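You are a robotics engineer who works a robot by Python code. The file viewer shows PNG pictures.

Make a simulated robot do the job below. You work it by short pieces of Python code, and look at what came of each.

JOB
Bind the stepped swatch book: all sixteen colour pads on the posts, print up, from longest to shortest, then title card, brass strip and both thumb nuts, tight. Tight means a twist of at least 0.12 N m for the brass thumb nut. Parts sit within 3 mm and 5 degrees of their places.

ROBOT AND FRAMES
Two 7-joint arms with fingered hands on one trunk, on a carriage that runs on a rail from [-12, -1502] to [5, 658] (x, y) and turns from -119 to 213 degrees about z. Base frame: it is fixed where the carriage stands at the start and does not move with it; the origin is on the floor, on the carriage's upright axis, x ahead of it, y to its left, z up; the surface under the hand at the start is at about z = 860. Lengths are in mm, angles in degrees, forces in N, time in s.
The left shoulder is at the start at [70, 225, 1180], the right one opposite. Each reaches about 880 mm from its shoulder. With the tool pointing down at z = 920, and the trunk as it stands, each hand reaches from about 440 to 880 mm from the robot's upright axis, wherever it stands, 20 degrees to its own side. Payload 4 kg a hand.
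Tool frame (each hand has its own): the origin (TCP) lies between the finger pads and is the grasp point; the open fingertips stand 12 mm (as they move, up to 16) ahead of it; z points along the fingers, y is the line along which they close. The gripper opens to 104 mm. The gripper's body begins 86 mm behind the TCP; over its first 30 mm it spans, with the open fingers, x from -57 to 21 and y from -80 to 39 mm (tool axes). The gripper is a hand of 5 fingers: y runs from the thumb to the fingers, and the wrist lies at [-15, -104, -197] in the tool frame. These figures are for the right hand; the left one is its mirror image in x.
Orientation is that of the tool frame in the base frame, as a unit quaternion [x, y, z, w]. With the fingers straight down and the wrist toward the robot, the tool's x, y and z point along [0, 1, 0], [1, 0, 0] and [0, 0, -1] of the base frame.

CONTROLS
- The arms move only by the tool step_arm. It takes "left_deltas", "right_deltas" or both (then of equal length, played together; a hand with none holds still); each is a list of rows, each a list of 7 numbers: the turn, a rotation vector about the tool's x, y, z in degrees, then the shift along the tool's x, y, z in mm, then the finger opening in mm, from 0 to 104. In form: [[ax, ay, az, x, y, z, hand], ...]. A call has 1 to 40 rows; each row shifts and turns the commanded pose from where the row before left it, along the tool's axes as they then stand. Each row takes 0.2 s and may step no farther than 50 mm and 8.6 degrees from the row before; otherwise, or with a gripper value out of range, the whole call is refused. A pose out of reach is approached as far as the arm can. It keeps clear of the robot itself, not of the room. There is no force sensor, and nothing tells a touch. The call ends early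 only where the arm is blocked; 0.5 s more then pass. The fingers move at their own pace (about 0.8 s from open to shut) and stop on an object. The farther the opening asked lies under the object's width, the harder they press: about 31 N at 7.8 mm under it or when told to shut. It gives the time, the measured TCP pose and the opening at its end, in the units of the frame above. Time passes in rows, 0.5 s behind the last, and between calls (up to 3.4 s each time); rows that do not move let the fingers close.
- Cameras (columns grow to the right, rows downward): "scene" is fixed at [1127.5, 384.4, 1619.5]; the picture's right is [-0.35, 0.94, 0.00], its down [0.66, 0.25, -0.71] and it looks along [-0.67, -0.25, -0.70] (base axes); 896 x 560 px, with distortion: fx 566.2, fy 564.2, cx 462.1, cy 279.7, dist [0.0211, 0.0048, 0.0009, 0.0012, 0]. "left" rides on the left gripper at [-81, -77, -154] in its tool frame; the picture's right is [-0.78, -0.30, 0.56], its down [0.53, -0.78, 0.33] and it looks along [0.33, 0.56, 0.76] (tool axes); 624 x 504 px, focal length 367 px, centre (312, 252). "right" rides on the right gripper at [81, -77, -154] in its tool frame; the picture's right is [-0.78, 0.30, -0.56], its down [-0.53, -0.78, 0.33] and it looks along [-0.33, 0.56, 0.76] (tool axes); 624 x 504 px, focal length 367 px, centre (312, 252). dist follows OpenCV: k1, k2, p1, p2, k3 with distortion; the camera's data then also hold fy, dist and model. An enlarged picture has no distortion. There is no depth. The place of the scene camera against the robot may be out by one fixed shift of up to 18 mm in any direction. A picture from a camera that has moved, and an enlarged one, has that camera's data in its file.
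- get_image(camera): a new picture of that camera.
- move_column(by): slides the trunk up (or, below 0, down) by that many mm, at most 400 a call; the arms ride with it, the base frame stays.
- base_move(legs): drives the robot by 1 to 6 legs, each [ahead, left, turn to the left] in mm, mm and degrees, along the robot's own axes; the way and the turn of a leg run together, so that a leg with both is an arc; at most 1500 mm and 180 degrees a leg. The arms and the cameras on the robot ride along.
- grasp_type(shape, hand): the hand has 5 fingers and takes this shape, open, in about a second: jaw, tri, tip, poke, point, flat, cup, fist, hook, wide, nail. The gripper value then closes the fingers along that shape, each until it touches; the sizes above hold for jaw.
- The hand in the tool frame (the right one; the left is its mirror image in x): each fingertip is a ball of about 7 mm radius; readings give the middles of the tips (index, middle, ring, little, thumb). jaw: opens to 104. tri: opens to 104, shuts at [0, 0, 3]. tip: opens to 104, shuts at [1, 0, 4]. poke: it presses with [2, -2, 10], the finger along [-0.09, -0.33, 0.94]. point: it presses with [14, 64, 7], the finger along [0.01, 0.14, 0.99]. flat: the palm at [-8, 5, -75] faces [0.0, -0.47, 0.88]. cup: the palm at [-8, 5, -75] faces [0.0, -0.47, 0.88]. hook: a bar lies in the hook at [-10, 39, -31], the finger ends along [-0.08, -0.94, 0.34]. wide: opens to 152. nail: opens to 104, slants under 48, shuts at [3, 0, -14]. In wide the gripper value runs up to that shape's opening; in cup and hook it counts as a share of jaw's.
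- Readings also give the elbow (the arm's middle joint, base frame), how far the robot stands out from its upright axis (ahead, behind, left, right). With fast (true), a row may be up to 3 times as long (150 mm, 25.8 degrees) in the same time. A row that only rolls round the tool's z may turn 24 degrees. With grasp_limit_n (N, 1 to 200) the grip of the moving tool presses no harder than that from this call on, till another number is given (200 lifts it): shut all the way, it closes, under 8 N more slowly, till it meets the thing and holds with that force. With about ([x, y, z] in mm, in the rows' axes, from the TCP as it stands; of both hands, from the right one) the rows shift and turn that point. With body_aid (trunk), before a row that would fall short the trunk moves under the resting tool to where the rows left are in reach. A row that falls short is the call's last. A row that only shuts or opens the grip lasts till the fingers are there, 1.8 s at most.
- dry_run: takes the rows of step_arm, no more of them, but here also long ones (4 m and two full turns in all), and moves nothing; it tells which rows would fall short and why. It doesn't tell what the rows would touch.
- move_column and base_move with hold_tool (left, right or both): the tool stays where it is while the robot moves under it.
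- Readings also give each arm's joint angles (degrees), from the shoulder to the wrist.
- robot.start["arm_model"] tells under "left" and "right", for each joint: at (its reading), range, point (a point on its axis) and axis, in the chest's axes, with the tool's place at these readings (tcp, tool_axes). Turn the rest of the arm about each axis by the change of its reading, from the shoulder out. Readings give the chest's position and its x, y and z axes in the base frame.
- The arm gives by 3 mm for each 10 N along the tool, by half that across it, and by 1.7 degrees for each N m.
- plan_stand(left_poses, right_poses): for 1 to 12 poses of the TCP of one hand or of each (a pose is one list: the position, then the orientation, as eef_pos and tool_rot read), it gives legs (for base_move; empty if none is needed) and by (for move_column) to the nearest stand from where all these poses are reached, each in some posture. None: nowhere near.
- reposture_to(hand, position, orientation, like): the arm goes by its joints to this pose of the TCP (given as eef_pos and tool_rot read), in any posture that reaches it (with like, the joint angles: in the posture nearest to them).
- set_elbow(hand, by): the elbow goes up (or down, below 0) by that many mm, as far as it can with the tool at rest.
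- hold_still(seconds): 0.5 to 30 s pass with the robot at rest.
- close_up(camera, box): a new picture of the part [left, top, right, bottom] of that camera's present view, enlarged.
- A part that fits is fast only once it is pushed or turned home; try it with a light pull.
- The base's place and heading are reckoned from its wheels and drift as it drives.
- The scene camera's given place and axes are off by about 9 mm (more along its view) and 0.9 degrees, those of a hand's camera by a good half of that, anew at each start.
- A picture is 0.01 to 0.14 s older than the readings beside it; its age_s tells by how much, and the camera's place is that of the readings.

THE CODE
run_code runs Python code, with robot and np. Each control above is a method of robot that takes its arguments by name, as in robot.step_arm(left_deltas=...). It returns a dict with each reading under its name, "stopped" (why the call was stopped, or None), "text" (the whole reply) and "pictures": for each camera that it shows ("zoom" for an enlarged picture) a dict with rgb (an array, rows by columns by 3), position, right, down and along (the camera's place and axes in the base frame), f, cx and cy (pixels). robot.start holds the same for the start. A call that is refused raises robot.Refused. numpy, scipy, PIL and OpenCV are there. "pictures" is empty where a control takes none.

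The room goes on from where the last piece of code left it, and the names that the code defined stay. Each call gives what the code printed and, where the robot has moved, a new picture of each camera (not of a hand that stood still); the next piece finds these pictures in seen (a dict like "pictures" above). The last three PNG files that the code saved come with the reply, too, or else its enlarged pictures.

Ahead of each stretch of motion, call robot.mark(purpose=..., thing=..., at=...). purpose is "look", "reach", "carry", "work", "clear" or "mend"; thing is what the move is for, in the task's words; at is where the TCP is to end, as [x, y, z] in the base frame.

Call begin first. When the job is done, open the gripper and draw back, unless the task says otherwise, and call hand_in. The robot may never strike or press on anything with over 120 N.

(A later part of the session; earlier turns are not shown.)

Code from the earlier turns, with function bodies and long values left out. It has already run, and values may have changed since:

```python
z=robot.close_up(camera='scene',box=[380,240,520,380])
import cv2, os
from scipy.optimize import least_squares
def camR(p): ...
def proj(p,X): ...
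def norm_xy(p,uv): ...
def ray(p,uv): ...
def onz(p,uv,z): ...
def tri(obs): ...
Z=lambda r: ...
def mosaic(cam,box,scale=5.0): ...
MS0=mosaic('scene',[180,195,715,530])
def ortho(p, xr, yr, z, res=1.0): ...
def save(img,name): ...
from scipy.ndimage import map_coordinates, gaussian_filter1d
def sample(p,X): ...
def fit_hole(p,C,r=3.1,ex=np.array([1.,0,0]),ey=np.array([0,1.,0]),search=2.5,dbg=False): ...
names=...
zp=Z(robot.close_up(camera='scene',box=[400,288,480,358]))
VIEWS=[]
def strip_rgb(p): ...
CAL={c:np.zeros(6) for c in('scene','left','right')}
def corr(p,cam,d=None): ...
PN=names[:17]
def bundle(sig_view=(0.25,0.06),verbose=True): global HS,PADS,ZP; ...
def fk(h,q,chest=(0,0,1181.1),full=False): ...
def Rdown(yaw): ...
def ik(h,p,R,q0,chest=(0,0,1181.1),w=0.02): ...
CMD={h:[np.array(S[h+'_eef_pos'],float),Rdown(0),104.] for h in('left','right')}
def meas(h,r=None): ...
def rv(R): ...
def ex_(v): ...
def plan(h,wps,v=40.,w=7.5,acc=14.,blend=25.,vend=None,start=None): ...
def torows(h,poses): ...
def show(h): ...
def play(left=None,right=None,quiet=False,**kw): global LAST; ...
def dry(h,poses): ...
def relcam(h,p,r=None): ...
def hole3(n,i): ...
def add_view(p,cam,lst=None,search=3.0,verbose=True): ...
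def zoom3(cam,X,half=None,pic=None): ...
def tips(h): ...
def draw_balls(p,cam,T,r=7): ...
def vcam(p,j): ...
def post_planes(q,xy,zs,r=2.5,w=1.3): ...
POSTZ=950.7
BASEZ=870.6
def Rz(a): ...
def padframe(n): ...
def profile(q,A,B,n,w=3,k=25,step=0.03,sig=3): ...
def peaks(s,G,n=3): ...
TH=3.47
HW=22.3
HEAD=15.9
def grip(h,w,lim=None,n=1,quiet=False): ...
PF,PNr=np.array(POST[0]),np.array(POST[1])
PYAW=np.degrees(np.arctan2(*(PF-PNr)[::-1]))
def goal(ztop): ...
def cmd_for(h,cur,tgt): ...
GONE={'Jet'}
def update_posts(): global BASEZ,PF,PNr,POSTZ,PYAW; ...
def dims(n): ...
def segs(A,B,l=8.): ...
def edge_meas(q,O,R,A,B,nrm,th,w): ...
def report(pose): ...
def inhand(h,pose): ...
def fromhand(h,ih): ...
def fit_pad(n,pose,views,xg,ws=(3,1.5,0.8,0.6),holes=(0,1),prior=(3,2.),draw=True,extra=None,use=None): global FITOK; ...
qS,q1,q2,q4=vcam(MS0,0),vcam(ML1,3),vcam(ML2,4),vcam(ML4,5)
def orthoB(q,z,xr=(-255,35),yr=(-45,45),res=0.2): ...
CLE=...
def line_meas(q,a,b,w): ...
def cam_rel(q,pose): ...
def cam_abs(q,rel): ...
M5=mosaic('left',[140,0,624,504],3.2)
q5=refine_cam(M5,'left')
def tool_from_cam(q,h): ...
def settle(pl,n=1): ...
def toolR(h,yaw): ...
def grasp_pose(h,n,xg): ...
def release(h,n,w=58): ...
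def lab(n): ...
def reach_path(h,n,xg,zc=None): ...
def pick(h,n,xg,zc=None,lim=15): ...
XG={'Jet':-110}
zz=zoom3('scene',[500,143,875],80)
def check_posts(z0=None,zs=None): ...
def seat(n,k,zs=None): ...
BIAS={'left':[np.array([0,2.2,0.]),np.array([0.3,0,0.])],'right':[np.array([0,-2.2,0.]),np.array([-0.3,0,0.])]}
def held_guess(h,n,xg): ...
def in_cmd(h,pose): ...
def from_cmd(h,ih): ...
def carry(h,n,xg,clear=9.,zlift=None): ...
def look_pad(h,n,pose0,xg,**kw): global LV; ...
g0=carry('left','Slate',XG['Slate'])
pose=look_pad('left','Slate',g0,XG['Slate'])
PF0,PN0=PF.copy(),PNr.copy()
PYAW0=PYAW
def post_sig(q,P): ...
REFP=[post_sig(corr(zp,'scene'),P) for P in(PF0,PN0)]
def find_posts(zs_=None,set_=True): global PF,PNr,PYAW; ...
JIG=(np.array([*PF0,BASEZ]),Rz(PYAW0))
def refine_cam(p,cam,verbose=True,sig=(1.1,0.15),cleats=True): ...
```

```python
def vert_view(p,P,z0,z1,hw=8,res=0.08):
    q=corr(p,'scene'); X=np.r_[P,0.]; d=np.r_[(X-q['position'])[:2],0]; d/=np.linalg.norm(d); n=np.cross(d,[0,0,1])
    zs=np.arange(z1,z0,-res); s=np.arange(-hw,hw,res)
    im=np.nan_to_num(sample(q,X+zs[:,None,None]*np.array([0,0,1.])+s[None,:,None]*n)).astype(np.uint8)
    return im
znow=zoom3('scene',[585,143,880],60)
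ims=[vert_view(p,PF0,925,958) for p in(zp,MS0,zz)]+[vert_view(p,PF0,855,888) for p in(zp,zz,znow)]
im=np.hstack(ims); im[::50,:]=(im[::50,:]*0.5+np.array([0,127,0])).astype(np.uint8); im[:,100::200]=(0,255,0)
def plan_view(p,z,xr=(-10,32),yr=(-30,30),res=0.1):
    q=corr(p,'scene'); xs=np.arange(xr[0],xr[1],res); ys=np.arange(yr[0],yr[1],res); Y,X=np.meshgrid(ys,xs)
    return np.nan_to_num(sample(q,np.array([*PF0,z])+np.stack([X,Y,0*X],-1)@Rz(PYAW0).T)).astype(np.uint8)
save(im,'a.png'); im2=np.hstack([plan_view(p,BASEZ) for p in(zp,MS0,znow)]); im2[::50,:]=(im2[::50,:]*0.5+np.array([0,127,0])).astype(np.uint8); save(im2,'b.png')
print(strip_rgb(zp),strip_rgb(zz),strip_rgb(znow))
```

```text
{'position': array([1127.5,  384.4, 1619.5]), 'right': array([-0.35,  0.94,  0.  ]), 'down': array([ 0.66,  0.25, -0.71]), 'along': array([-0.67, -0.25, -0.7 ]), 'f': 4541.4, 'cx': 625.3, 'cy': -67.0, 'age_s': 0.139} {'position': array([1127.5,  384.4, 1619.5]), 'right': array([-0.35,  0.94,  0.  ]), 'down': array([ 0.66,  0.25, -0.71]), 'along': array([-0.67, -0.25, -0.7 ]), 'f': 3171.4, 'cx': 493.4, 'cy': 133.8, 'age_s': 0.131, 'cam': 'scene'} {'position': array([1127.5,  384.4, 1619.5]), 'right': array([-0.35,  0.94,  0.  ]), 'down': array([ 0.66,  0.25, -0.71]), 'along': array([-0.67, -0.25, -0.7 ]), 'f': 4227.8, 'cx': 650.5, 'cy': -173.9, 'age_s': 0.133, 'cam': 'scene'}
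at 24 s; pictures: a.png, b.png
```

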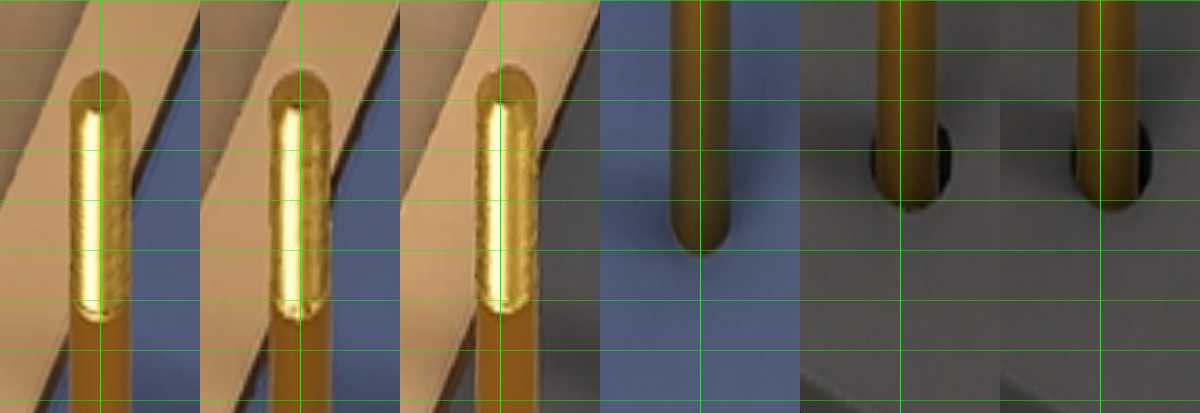

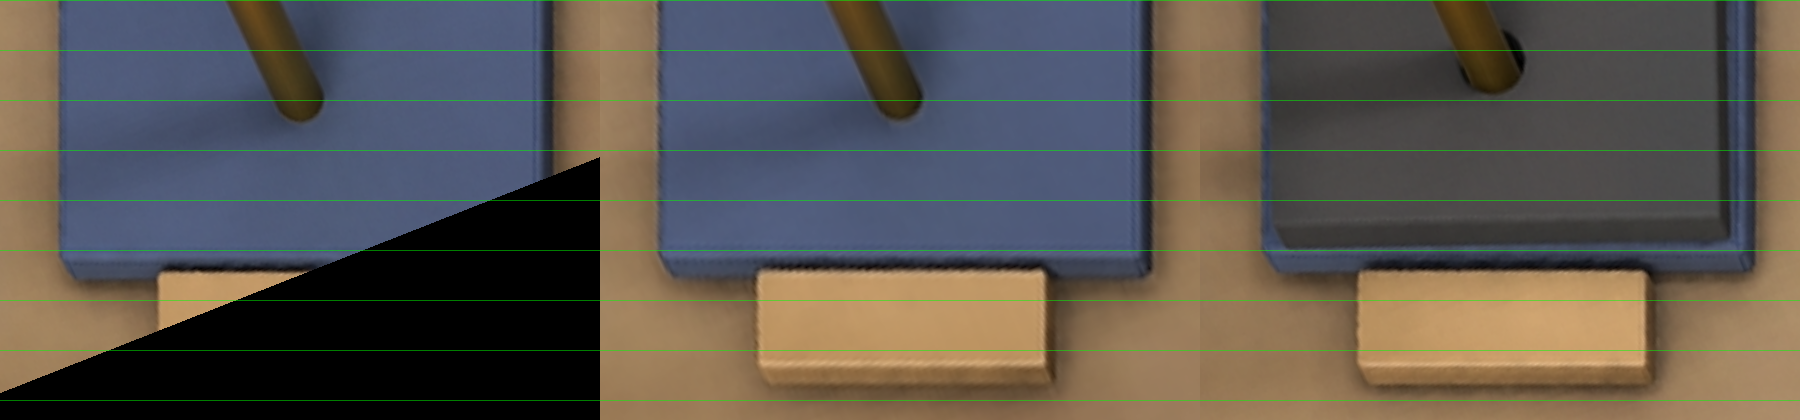

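```python
def align(h,n,pose,clear,v=8):
    ih=in_cmd(h,pose); p1,R1=cmd_for(h,pose,goal(POSTZ+dims(n)['th']+clear)); w=CMD[h][2]; p0=CMD[h][0]
    robot.mark(purpose='carry',thing=lab(n),at=[float(p1[0]),float(p1[1]),float(BASEZ+TH*names.index(n)+7)])
    play(**{h:settle(plan(h,[(p1,R1,w)],v=v,acc=4,w=2))}); return from_cmd(h,ih)
g0=align('left','Slate',pose,2.0); pose=look_pad('left','Slate',g0,XG['Slate'])
```

```text
left pos [485.8 141.8 958.8] err [-0.05 -0.57  1.38] rot err [-0.43  0.07 -0.18] w 40.3 q [ 47.  39. -34. 107.  87. -92. -40.] chest z 1178.1
cam fix (base) [0.35 0.77 0.61] rot [ 0.06 -0.13 -0.08] holes 7 0.024 cleat edges 12 good 12 across 6
fit Slate OK {'scene': (25, 24, 0.04), 'left': (28, 28, 0.07)} holes [0.08, 0.05] moved [3.19 0.9  3.84] [ 1.41 -0.46  0.12]
far hole off [3.19 0.9 ] near hole off [3.19 0.8 ] underside over tips 5.8 5.5 roll,pitch,yaw [ 1.41 -0.46  0.12]
cam in cmd frame [ -82.45  -73.2  -151.37]  grip point [ 3.85  2.45 -0.33]
at 25 s; pictures: scene, left, fit.png
```

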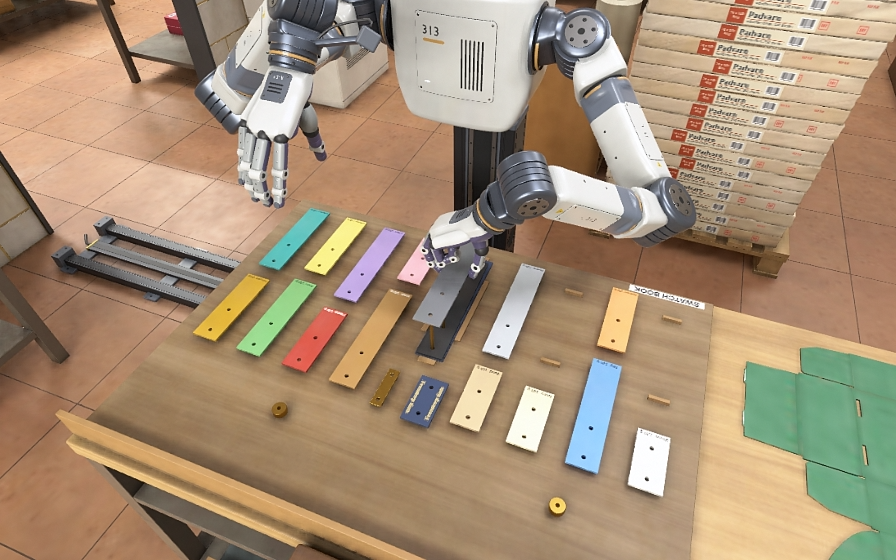

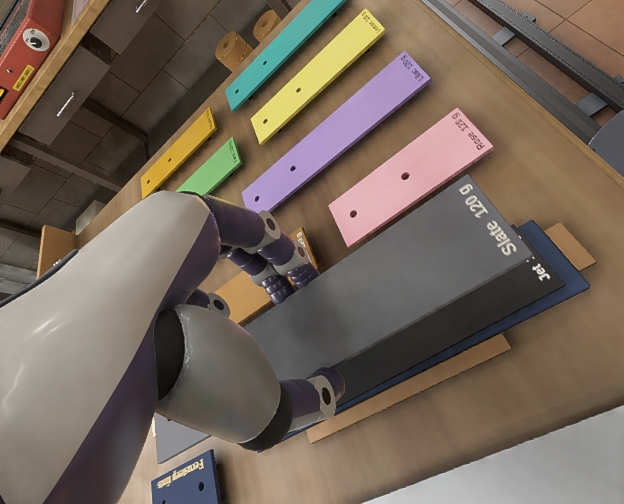

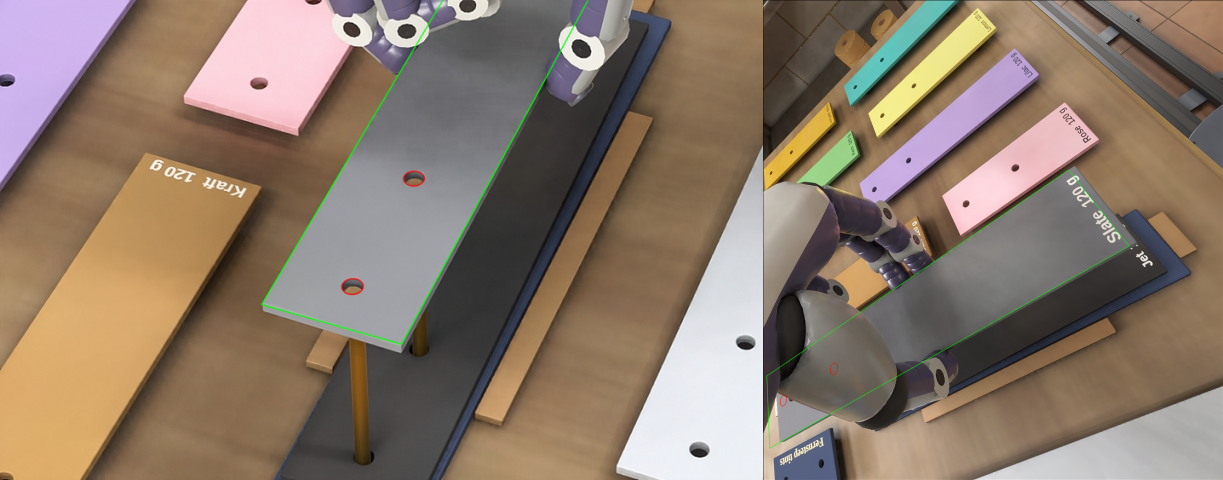

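```python
def edge_meas(q,O,R,A,B,nrm,th,w):
    a,b=O+R@A,O+R@B; m=(a+b)/2; d=m-q['position']; nw=R@nrm
    n=np.cross(b-a,d); n/=np.linalg.norm(n)
    side=(-d@nw)>0
    out=n@(nw-R[:,2]) if side else n@(nw+R[:,2])
    if out<0:n=-n
    dz=float(n@(-R[:,2]*th)) if side else 0.
    uv=proj(q,[a,b]); H,W=q['rgb'].shape[:2]
    if (uv<12).any() or (uv[:,0]>W-12).any() or (uv[:,1]>H-12).any(): return None
    s=np.arange(-w-1,w+1+dz,0.04); t=np.linspace(0,1,32)[:,None,None]
    I=sample(q,a+(b-a)*t+s[None,:,None]*n)
    if np.isnan(I).any(): return None
    I=I.reshape(16,2,-1,3).mean(1)
    g=gaussian_filter1d(np.sqrt(I+10)*20,3.5,axis=1,order=1)/0.04
    u=g.mean(0); u/=np.linalg.norm(u,axis=-1,keepdims=True)+1e-9
    G=np.quantile((g*u).sum(-1),0.2,axis=0)     # an edge must run the whole piece: print doesn't
    sc=np.interp(s+dz,s,G)+(0.5*G if dz>0.9 else 0); sc[abs(s)>w]=0; s0=s[sc.argmax()]
    G2=np.where(abs(s-s0-dz)<0.3,np.linalg.norm(g.mean(0),axis=-1),0); k=G2.argmax()
    if G[k]<8: return None
    M=(A+B)/2+(np.array([0,0,-th]) if side else 0)
    X=m+n*s[k]; nn=np.cross(b-a,X-q['position']); nn/=np.linalg.norm(nn); nn*=np.sign(nn@n)
    return M,nn
pose=fit_pad('Slate',g0,LV,XG['Slate']); report(pose)
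```

```text
fit Slate OK {'scene': (25, 25, 0.01), 'left': (29, 29, 0.04)} holes [0.02, 0.02] moved [-0.09 -0.63 -0.32] [-0.12  0.18 -0.1 ]
far hole off [-0.09 -0.63] near hole off [-0.09 -0.54] underside over tips 1.7 1.8 roll,pitch,yaw [-0.12  0.18 -0.1 ]
at 25 s; pictures: fit.png
```

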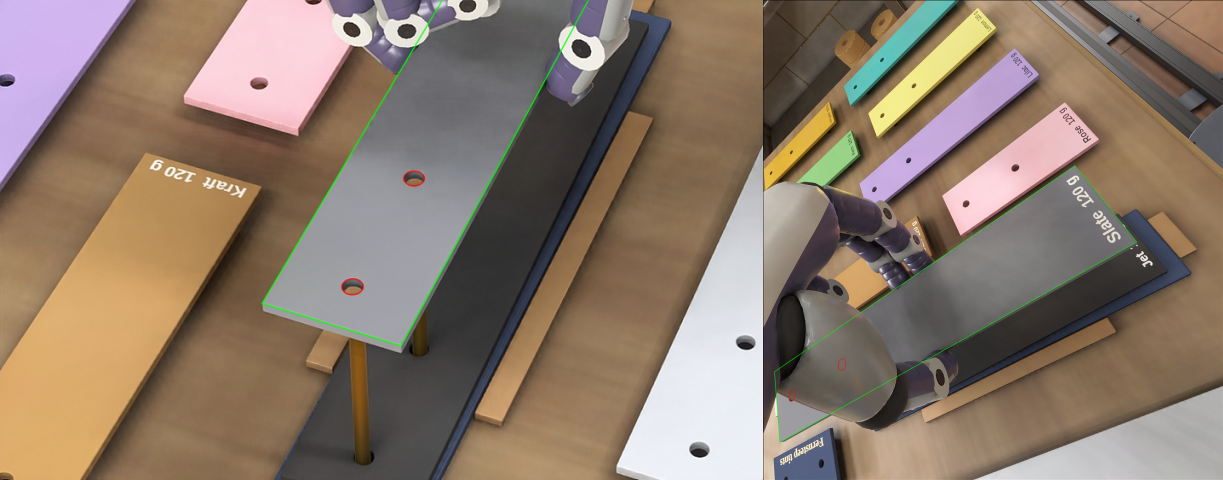

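```python
DRIFT={'left':np.array([0.015,0.015,0]),'right':np.array([0.,0,0])}
def enter(h,n,pose,depth=7.5):
    th=dims(n)['th']; ih=in_cmd(h,pose); c=min(pose[0][2],(pose[0]+pose[1]@[-HS,0,0])[2])-th-POSTZ
    p1,R1=cmd_for(h,pose,goal(POSTZ+th+0.6)); w=CMD[h][2]
    pl=plan(h,[(p1,R1,w)],v=6,acc=6,w=2,vend=2) if c>3 else [(p1,R1,w)]
    pl+=[(p1-[0,0,d],R1,w) for d in(1.8,4.4,depth+0.6)]
    robot.mark(purpose='carry',thing=lab(n),at=[float(p1[0]),float(p1[1]),float(BASEZ+TH*names.index(n)+7)])
    play(**{h:pl+[pl[-1]]}); g=from_cmd(h,ih)
    z_=zoom3('scene',g[0]+g[1]@[-HS/2,0,0],45); return g,z_
def through(g,z_):
    """is brass seen where each post should stand out of the pad, and do the pad's edges lie where they should"""
    q=corr(z_,'scene'); O,R=g; out=[]
    for P in(PF,PNr):
        a=sample(q,np.array([[*P,POSTZ-0.5]])+np.random.RandomState(0).uniform(-.7,.7,(30,3))).mean(0); out.append(a.round())
    return out
def slide(h,n,g,gap=3.5):
    k=names.index(n); zt=max(BASEZ+7.0,BASEZ+TH*k+gap)+dims(n)['th']; p,R,w=CMD[h]; dz=g[0][2]-zt
    p1=p-[0,0,dz]+DRIFT[h]*dz
    robot.mark(purpose='carry',thing=lab(n),at=list(map(float,p1)))
    return play(**{h:plan(h,[(p1,R,w)],v=16,acc=7)})
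g1,z_=enter('left','Slate',pose); print(through(g1,z_)); save(z_['rgb'],'holes.png')
```

```text
left pos [485.5 143.  949.1] err [-0.44  0.2   1.21] rot err [ 0.14  0.13 -0.28] w 40.3 q [ 46.  39. -35. 107.  86. -91. -41.] chest z 1178.1
[array([138.,  99.,  36.], dtype=float32), array([127.,  94.,  35.], dtype=float32)]
at 26 s; pictures: scene, left, holes.png
```

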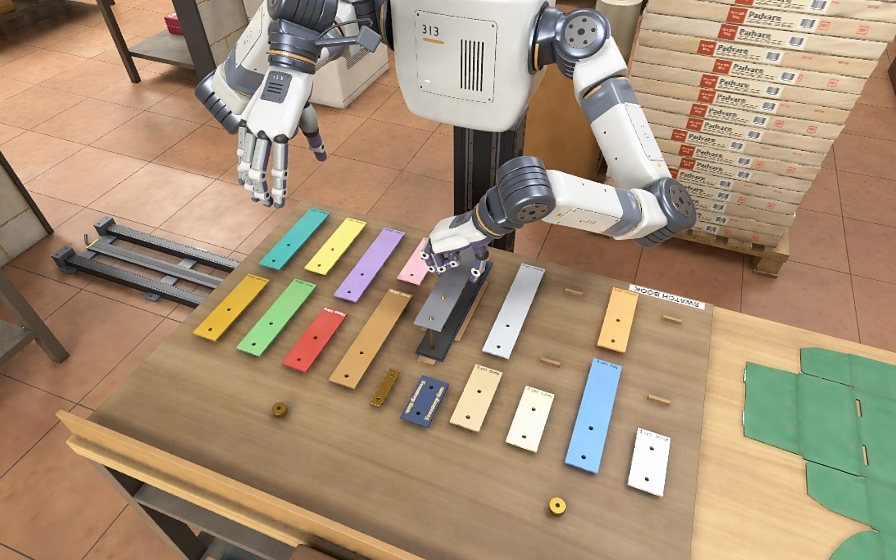

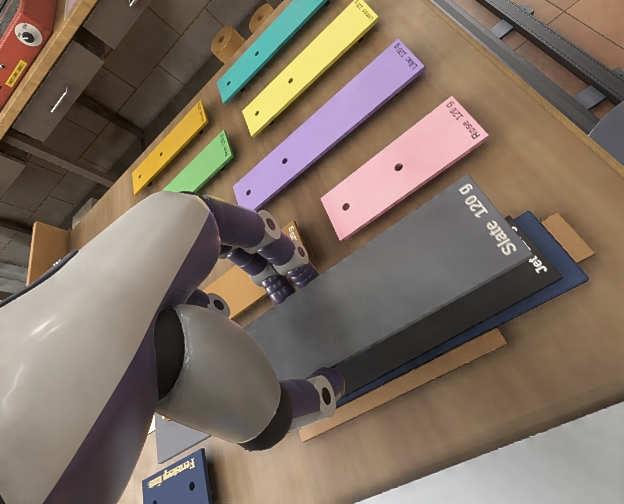

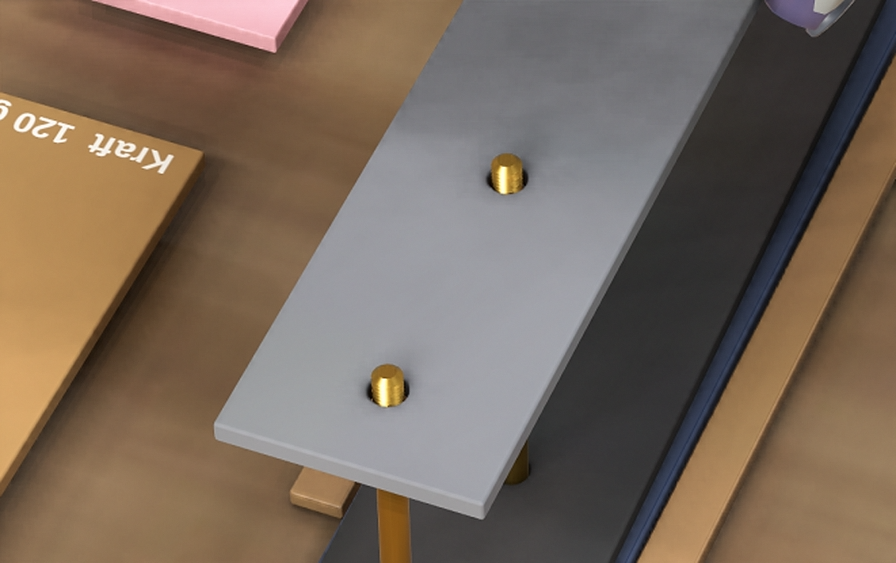

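```python
BIAS['left']=[np.array([0.5,1.9,0.5]),np.array([-0.3,1.6,0.])]
def stack_pic(n):
    k=names.index(n); z_=zoom3('scene',[520,143,BASEZ+TH*(k+1)+12],85); find_posts(); 
    O,R=goal(BASEZ+TH*(k+1)); q=corr(z_,'scene'); D=dims(n); tl=D['tail']; hw=D['hw']; ys=[]
    for xa in(tl+14,0):
        m=[edge_meas(q,O,R,np.array([xa-6,-hw,0]),np.array([xa+8,-hw,0]),np.array([0,-1.,0]),D['th'],3.5)]
        ys.append([round(float(-(a[1]@(O+R@a[0]-q['position']))/(a[1]@R[:,1])),1) for a in m if a is not None])
    print('seat',n,'right edge off at tail, head',ys)
    im=z_['rgb'].copy(); C=np.array([(D['head'],hw,0),(D['head'],-hw,0),(tl,-hw,0),(tl,hw,0)])
    for u in proj(q,O+C@R.T): cv2.circle(im,tuple(np.int32(u*16)),32,(255,0,0),-1,cv2.LINE_AA,4)
    save(im,'stack.png')
slide('left','Slate',g1); release('left','Slate')
XG['Pewter']=-111
if pick('left','Pewter',XG['Pewter']):
    stack_pic('Slate')
    g0=carry('left','Pewter',XG['Pewter']); pose=look_pad('left','Pewter',g0,XG['Pewter'])
```

```text
left pos [486.3 143.1 886.7] err [-0.62 -0.68  4.31] rot err [-0.32 -0.21 -0.29] w 40.9 q [ 39.  39. -37. 105.  82. -85. -47.] chest z 1178.7
left pos [447.6 242.5 881.7] err [-0.93 -1.91  0.7 ] rot err [-0.23 -0.23 -0.09] w 58.9 q [ 29.  53. -27. 107.  93. -85. -57.] chest z 1178.5
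left pos [447.6 242.7 881.9] err [-0.93 -1.71  0.9 ] rot err [-0.23 -0.23 -0.09] w 40.9 q [ 29.  54. -27. 107.  93. -85. -57.] chest z 1178.5
[[-7.7, 28.1, 3.9], [8.1, 28.2, 3.9], [25.0, -7.1, -59.5], [36.2, -7.6, -66.0], [-0.3, -27.1, 3.6]]
post shift [-0.63 -0.02] match 0.97; post shift [-0.64  0.15] match 0.96; gap 47.78 yaw -0.68
seat Slate right edge off at tail, head [[2.1], [-0.8]]
left pos [486.1 142.2 964.4] err [-0.13 -0.81 -0.21] rot err [0.15 0.34 0.22] w 40.2 q [ 49.  39. -35. 106.  88. -92. -39.] chest z 1178.5
cam fix (base) [-0.9   0.64  0.34] rot [-0.12 -0.07 -0.07] holes 8 0.017 cleat edges 12 good 12 across 6
fit Pewter OK {'scene': (25, 25, 0.01), 'left': (26, 26, 0.04)} holes [0.03, 0.01] moved [-0.32  0.4  -1.66] [ 0.12 -0.09  0.95]
far hole off [-0.32  0.4 ] near hole off [-0.33 -0.4 ] underside over tips 7.3 7.3 roll,pitch,yaw [ 0.12 -0.09  0.95]
cam in cmd frame [ -82.63  -70.93 -151.36]  grip point [-0.07  0.16 -5.31]
at 35 s; pictures: scene, left, stack.png, fit.png
```

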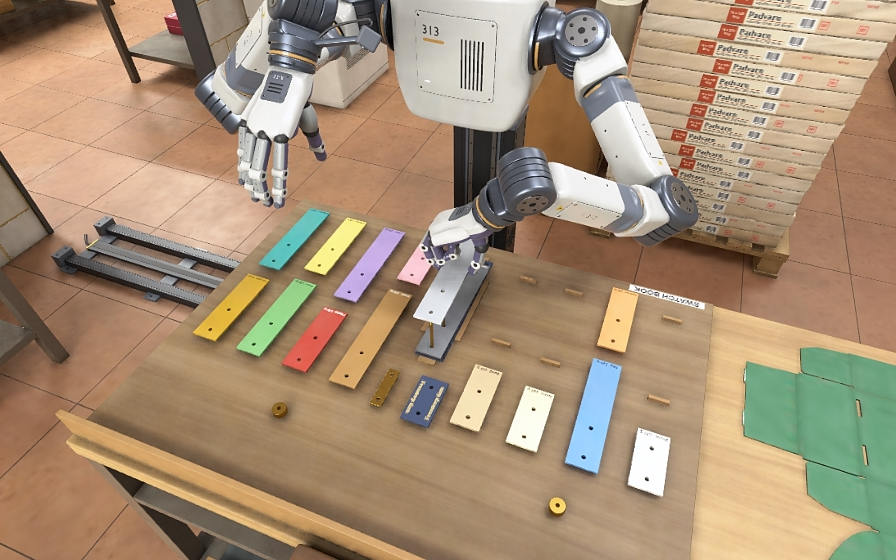

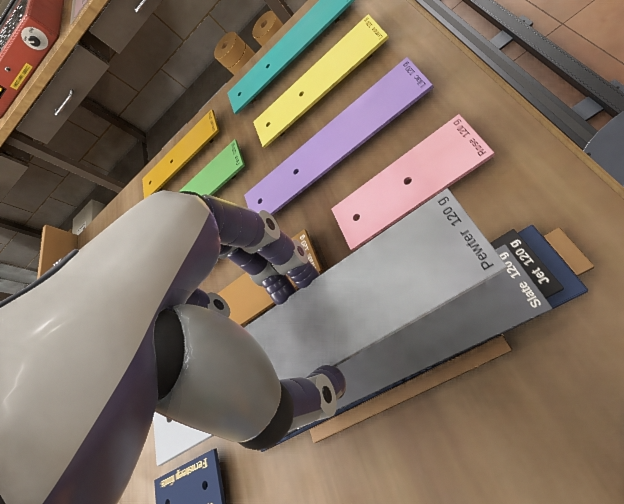

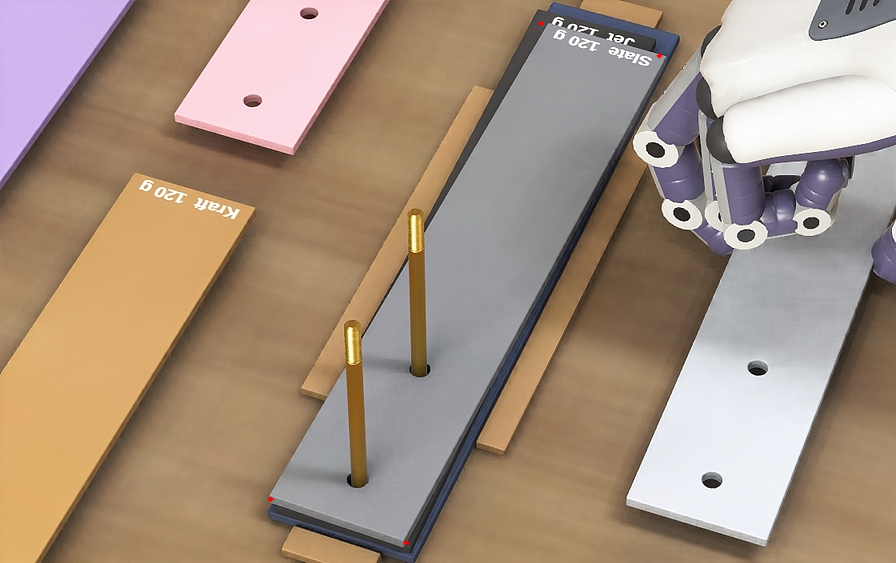

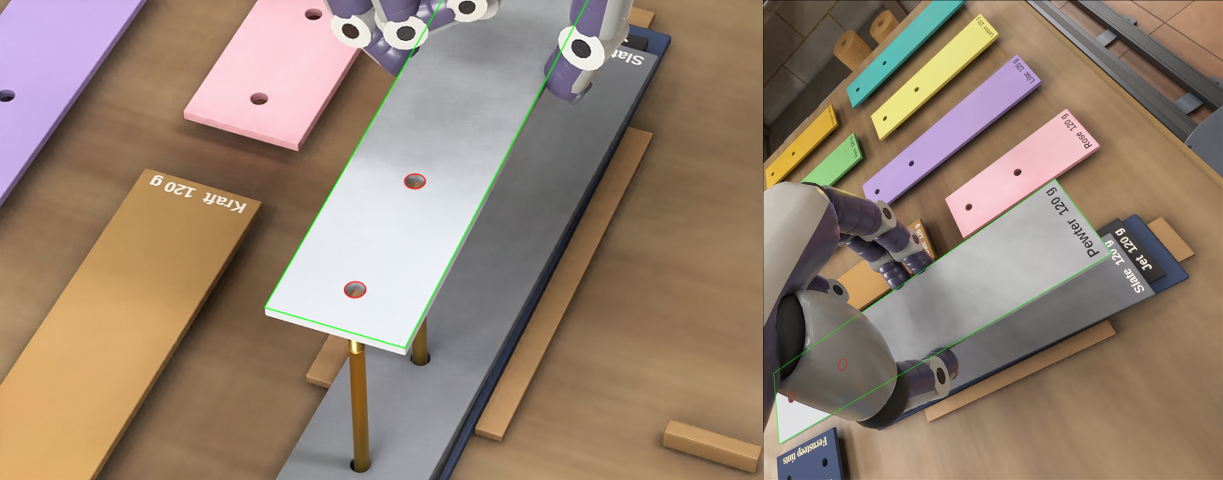

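```python
DRIFT['left']=np.array([0.01,0.004,0])
def slide(h,n,g):
    k=names.index(n); p,R,w=CMD[h]; zt=max(BASEZ+12.4,BASEZ+TH*k+10.8); dz=p[2]-zt
    p1=p-[0,0,dz]+DRIFT[h]*dz
    robot.mark(purpose='carry',thing=lab(n),at=list(map(float,p1)))
    return play(**{h:plan(h,[(p1,R,w)],v=16,acc=7)})
def worst(pose):
    O,R=pose; N=O+R@np.array([-HS,0,0]); return max(np.linalg.norm(O[:2]-PF),np.linalg.norm(N[:2]-PNr))
def thread(h,n,pose):
    """square up if needed, then onto the tips; gives the expected pose, or None"""
    global g1
    if not FITOK: print('fit poor: stop'); return None
    if worst(pose)>0.9 or abs(rv(pose[1]@Rz(PYAW).T)).max()>0.6:
        g0=align(h,n,pose,2.2); pose=look_pad(h,n,g0,XG[n])
        if not FITOK or worst(pose)>2.2: print('stop for a look'); globals()['pose']=pose; return None
    globals()['pose']=pose
    g1,z_=enter(h,n,pose); print(through(g1,z_)); save(z_['rgb'],'holes.png'); return g1
thread('left','Pewter',pose);
```

```text
left pos [488.2 143.  959.9] err [ 1.64 -1.46  0.26] rot err [-0.28  0.14  0.02] w 39.9 q [ 48.  39. -35. 106.  88. -92. -41.] chest z 1178.5
cam fix (base) [-2.01  0.18  0.88] rot [ 0.17 -0.05  0.09] holes 7 0.019 cleat edges 12 good 12 across 6
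fit Pewter OK {'scene': (25, 25, 0.01), 'left': (27, 27, 0.02)} holes [0.03, 0.01] moved [ 0.88 -1.99  0.14] [-0.03 -0.1  -1.15]
far hole off [ 0.88 -1.99] near hole off [ 0.91 -1.04] underside over tips 2.3 2.3 roll,pitch,yaw [-0.03 -0.1  -1.15]
cam in cmd frame [ -83.05  -71.76 -150.54]  grip point [ 0.86  0.38 -5.36]
left pos [485.7 142.7 949.1] err [ 0.06 -1.51 -0.89] rot err [-0.32 -0.07 -0.21] w 39.9 q [ 46.  40. -36. 106.  87. -90. -41.] chest z 1178.5
[array([139., 100.,  41.], dtype=float32), array([129.,  96.,  38.], dtype=float32)]
at 37 s; pictures: scene, left, fit.png, holes.png
```

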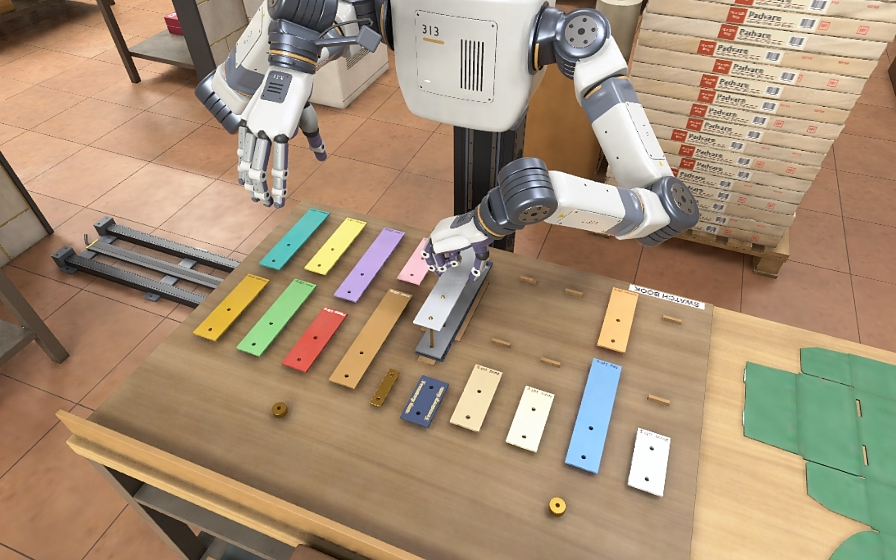

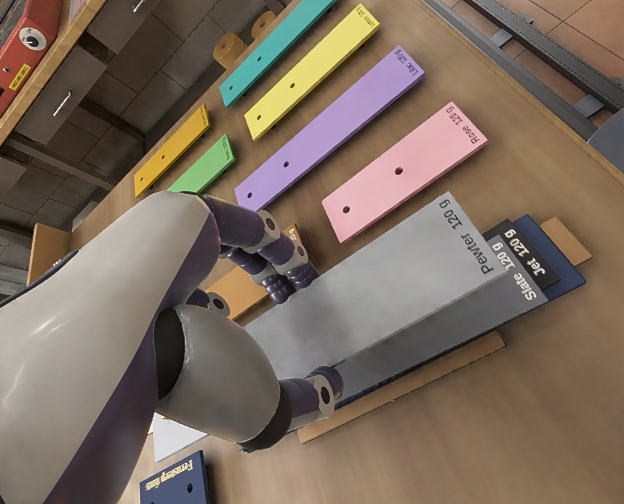

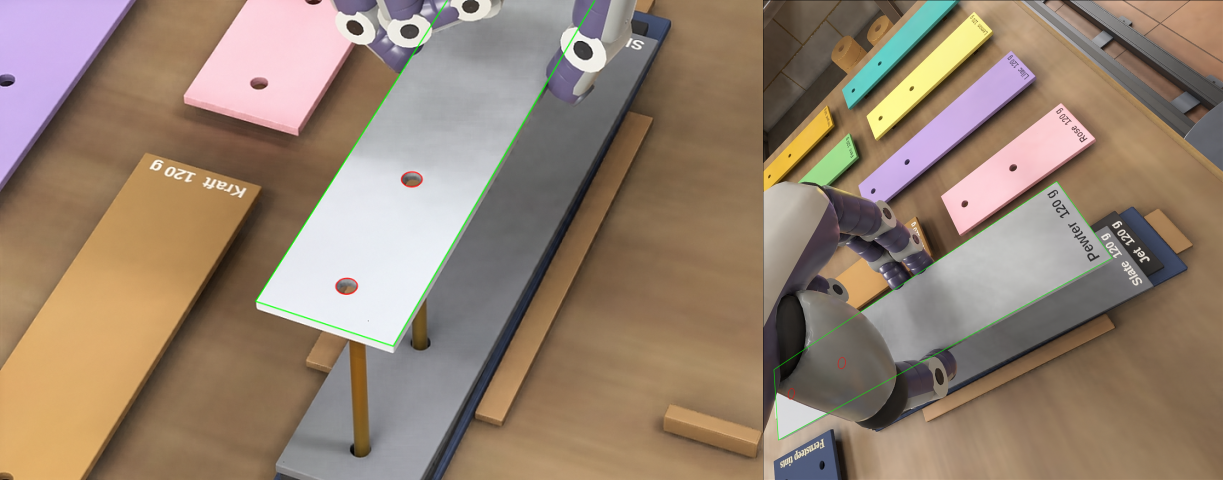

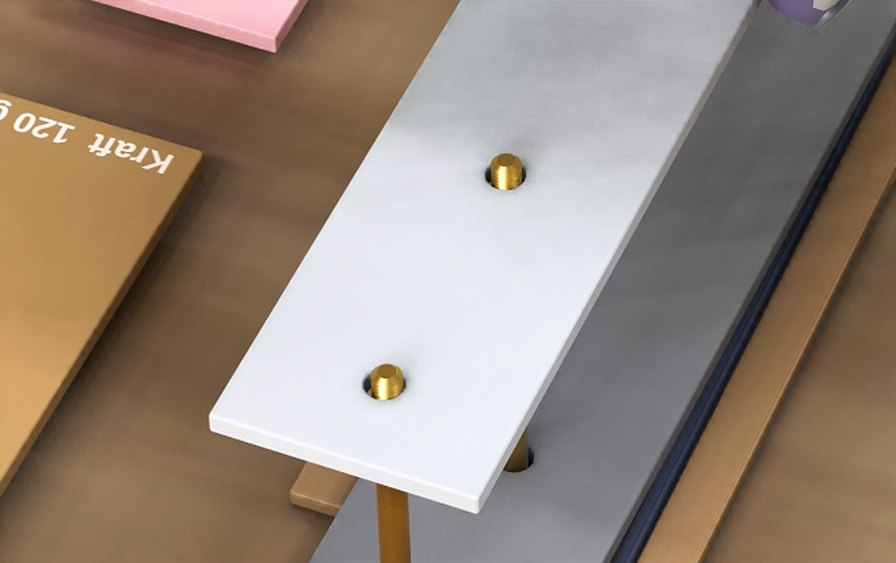

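```python
slide('left','Pewter',g1); release('left','Pewter')
for n in names[3:11]: XG[n]=-111 if n in('Kraft','Lilac','Sky','Lagoon') else -108
XG['Apricot']=-106
def hover_path(h,n,dz=45,zc=None):
    g,R=grasp_pose(h,n,XG[n]); p0,R0,w0=CMD[h]; zc=zc or max(p0[2]+32,g[2]+dz)
    return plan(h,[([p0[0],p0[1],zc],R0,60),(g+[0,0,dz],R,60)],v=40,acc=12,blend=22)
gK,RK=grasp_pose('right','Kraft',XG['Kraft'])
robot.mark(purpose='reach',thing=lab('Kraft'),at=list(map(float,gK)))
LAST=robot.grasp_type(shape='tri',hand='right')
plL=hover_path('left','Sky'); plR=plan('right',[(gK+[0,-25,130],toolR('right',-22),70),(gK+[0,0,45],RK,60)],blend=40)
dry('left',plL); dry('right',plR)
play(left=settle(plL),right=settle(plR)); print(LAST['right_fingertips'])
stack_pic('Pewter')
```

```text
left pos [485.5 144.2 891.6] err [-0.76 -0.26  3.47] rot err [-0.32 -0.07 -0.1 ] w 27.5 q [ 40.  40. -37. 104.  84. -85. -47.] chest z 1178.5
12 rows; every row is in reach
left fingertips at the last pose, as now bent (base frame): [[580.0, 376.0, 922.0], [598.0, 376.0, 922.0], [614.0, 419.0, 982.0], [625.0, 420.0, 988.0], [590.0, 449.0, 924.0]]
15 rows; every row is in reach
right fingertips at the last pose, as now bent (base frame): [[578.0, 102.0, 921.0], [596.0, 103.0, 920.0], [611.0, 36.0, 976.0], [622.0, 34.0, 982.0], [586.0, -15.0, 922.0]]
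left pos [589.4 410.4 926. ] err [ 0.11 -2.05  0.  ] rot err [ 0.11 -0.12 -0.19] w 61.2 q [  60.   45.  -33.   52.   89. -104.  -90.] chest z 1179.9
right pos [586.2  43.1 923.3] err [ 0.3 -0.9 -2.7] rot err [-0.23  0.23  0.03] w 60.1 q [ 65.  12. -57.  72.  81. -78. -41.] chest z 1179.9
[[8.3, 36.7, 4.4], [-8.0, 37.4, 4.3], [-25.5, -7.2, -55.7], [-36.6, -7.6, -61.5], [-0.2, -37.8, 2.9]]
post shift [-0.65 -0.84] match 0.97; post shift [-0.67 -0.6 ] match 0.95; gap 47.79 yaw -0.75
seat Pewter right edge off at tail, head [[-0.6], [-0.9]]
at 45 s; pictures: scene, right, left, stack.png
```

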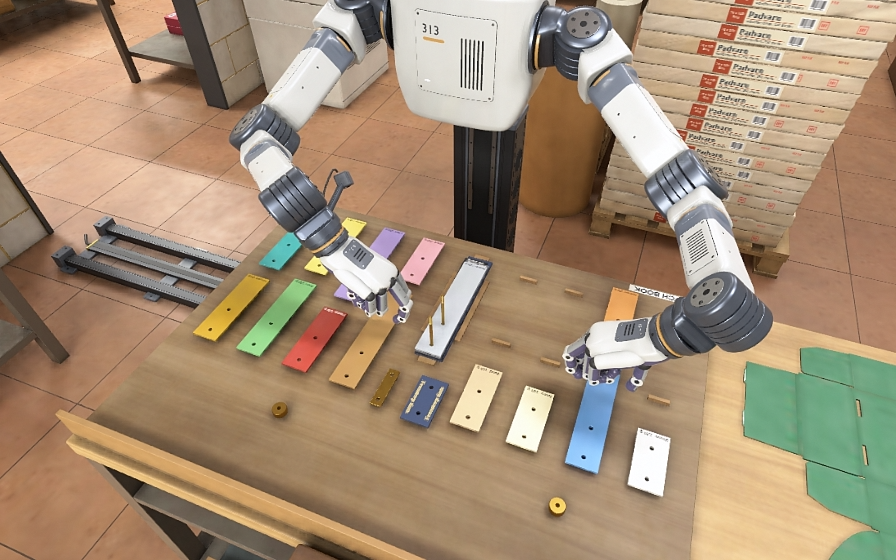

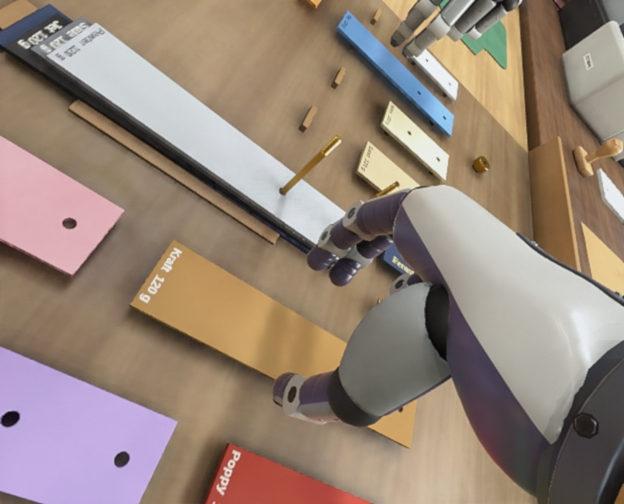

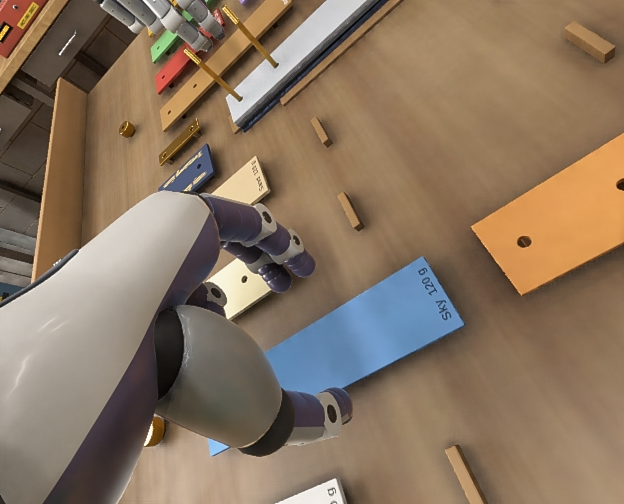

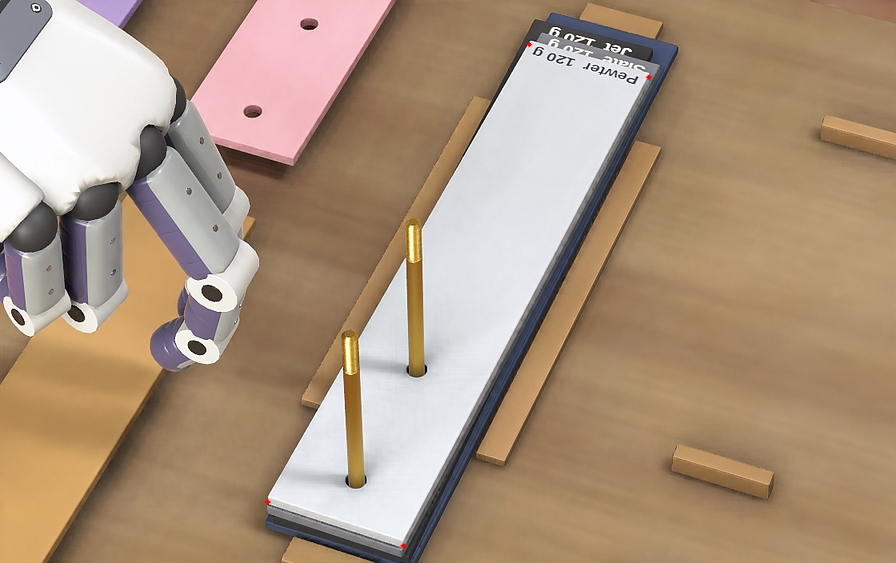

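```python
MR1=mosaic('right',[0,0,520,504],3.2)
o=add_view(MR1,'right',lst=['Lilac','Rose','Sky','Ivory','Snow','Sand'],search=4)
q=refine_cam(MR1,'right',cleats=False); p,Rc,_=CMD['right']; print('cam in cmd frame',Rc.T@(q['position']-p),'in read frame',relcam('right',q)[0],'nominal',relcam('right',MR1)[0])
T=tips('right')[[0,1,4]]
zs=zoom3('scene',T.mean(0),50); save(draw_balls(zs,'scene',T),'a.png')
im=draw_balls(MR1,'right',T); u,v=proj(corr(MR1,'right'),T.mean(0))[0].astype(int); save(im[v-350:v+450,u-350:u+350],'b.png')
Ob,Rb=JIG
for nm,A,B,d in [('outer',(-60,-34.72,0),(-170,-34.72,0),1),('tail',(-182.8,-26.5,0),(-182.8,-33,0),0),('head',(-34.15,-26.5,0),(-34.15,-33,0),0),('T end',(-243,-10,0),(-243,10,0),0)]:
    print(nm,[peaks(*profile(qq,Ob+Rb@np.array(A),Ob+Rb@np.array(B),Rb[:,d],2.5),3) for qq in(qS,q)])
```

```text
Lilac 0 [-1.94 -3.83  0.  ] 3.1 0.026 1.0 True
Lilac 1 [-1.75 -3.95  0.  ] 3.01 0.033 0.82 True
Rose 0 [-1.87 -4.44  0.  ] 3.11 0.028 1.0 True
Sky 0 [-4.01 -4.91  0.  ] 3.02 0.08 0.6 False
Sky 1 [-3.79 -4.9   0.  ] 3.11 0.217 0.44 False
Ivory 0 [-4.33 -5.43  0.  ] 2.99 0.051 0.79 False
Ivory 1 [-4.13 -5.31  0.  ] 3.12 0.053 0.79 False
Snow 0 [-3.37 -3.65  0.  ] 2.51 0.118 0.57 False
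Snow 1 [-3.47 -3.03  0.  ] 2.99 0.124 0.56 False
Sand 0 [ 1.22 -1.7   0.  ] 3.17 0.181 0.44 False
Sand 1 [-3.72 -5.27  0.  ] 3.15 0.034 0.96 True
cam fix (base) [1.62 3.38 0.77] rot [ 0.02 -0.2  -0.19] holes 4 0.037 cleat edges 0 good 0 across 0
cam in cmd frame [  84.75  -80.58 -157.34] in read frame [  85.73  -80.27 -159.38] nominal [  80.72  -76.57 -155.57]
outer [[(-0.37, 32), (0.23, 186), (0.83, 22)], [(-2.29, 42), (0.05, 283), (0.95, 36)]]
tail [[(-0.61, 29), (0.23, 123), (1.19, 13)], [(-0.43, 29), (0.05, 304), (0.68, 53)]]
head [[(-0.16, 69), (0.47, 172), (2.3, 103)], [(-0.19, 19), (0.32, 243), (0.92, 17)]]
T end [[(-2.26, 11), (-0.73, 27), (0.14, 105)], [(-2.23, 82), (-1.75, 98), (0.23, 132)]]
at 45 s; pictures: a.png, b.png
```

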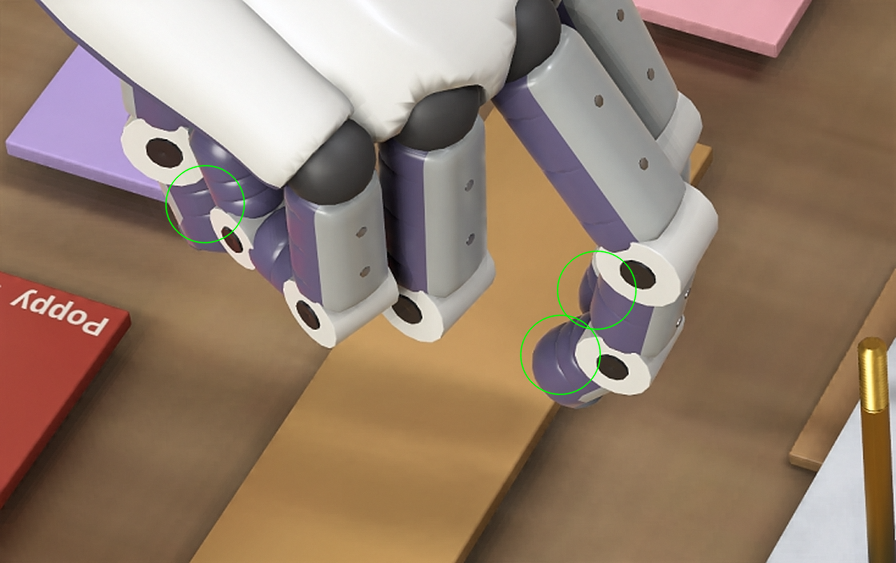

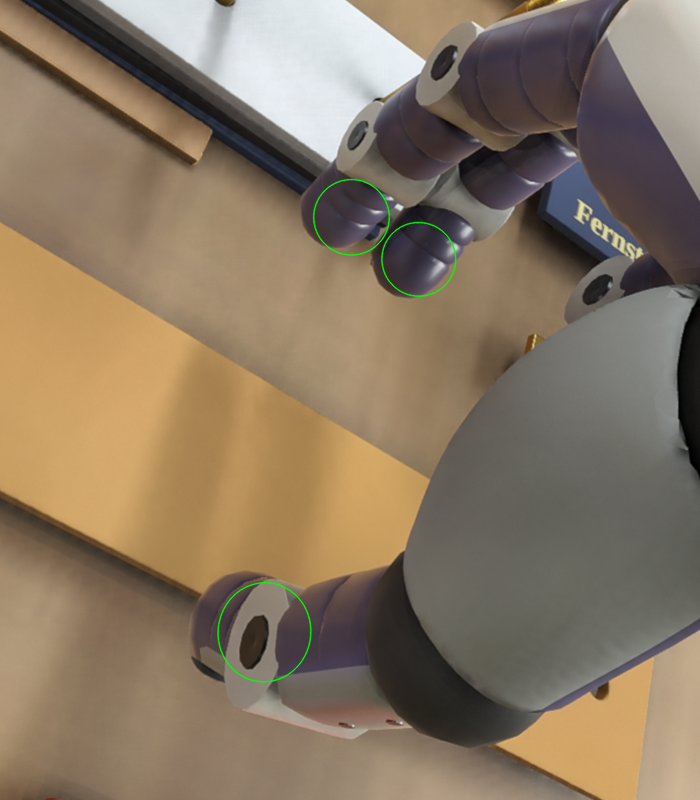

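```python
def add_view2(p,cam,q):
    obs=[]; pp=strip_rgb(p); H,W=p['rgb'].shape[:2]
    for n in PN:
        if n in GONE: continue
        for i in(0,1):
            X=hole3(n,i)
            if (X-q['position'])@q['along']<50: continue
            uv=proj(q,X)[0]
            if not(30<uv[0]<W-30 and 30<uv[1]<H-30): continue
            try:o=fit_hole(q,X,r=3.15,search=1.0)
            except Exception: continue
            if o['rms']<0.07 and o['inl']>0.78 and abs(o['r']-3.12)<0.15: obs.append((pp,(n,i),o['uv']))
    VIEWS.append(dict(cam=cam,obs=obs)); print(cam,[a[1] for a in obs])
VIEWS.pop(); add_view2(MR1,'right',q); add_view2(M5,'left',q5)
ML6=mosaic('left',[100,0,624,400],3.2); add_view2(ML6,'left',refine_cam(ML6,'left',cleats=False))
old=(PF-PF0,PNr-PN0); HS_old=HS
x=bundle(sig_view=(0.9,0.12))
```

```text
right [('Kraft', 0), ('Lilac', 0), ('Lilac', 1), ('Rose', 0), ('Sand', 1)]
left [('Lilac', 0), ('Lilac', 1), ('Lagoon', 0), ('Lagoon', 1), ('Lemon', 0), ('Lemon', 1), ('Rose', 0), ('Rose', 1), ('title', 1)]
cam fix (base) [-0.35  0.08  0.31] rot [-0.02 -0.   -0.01] holes 2 0.001 cleat edges 0 good 0 across 0
left [('Apricot', 0), ('Ivory', 1)]
rms mm 0.019224247459535528 max 0.07162470062666998
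scene [ 3.15  6.96 18.87  0.12 -0.13  0.54] sd [1.29 1.59 2.17 0.01 0.07 0.07]
left [ 1.61 -4.79  3.64  0.54 -0.55 -0.18] sd [1.22 1.04 1.66 0.08 0.07 0.09]
right [-2.5   0.58 -8.45 -0.7  -0.06 -0.3 ] sd [1.36 1.   1.77 0.1  0.09 0.11]
z 879.0298895852999 2.0588423240354805 spacing 47.941558083158164 0.0845186434264368 title dz 0.02533928773210671 sd xy [0.79 0.75 0.12]
view 0 scene [-0. -0.  0.  0. -0.  0.]
view 1 right [-0.36  0.3  -0.59 -0.07  0.08  0.05]
view 2 left [-0.05 -0.74 -0.74  0.1  -0.02 -0.07]
view 3 left [-0.02  0.33  0.54 -0.08 -0.01 -0.07]
view 4 left [0.72 0.02 0.2  0.11 0.19 0.24]
view 5 left [-0.86 -0.4   0.71 -0.07 -0.06  0.02]
view 6 right [ 0.19 -0.26  0.15  0.   -0.09 -0.09]
view 7 left [ 0.37  0.28 -0.52 -0.01 -0.15 -0.1 ]
view 8 left [-0.08  0.19  0.03  0.01  0.01 -0.01]
at 45 s; pictures: 335_zoom.png, 336_zoom.png, 337_zoom.png
```

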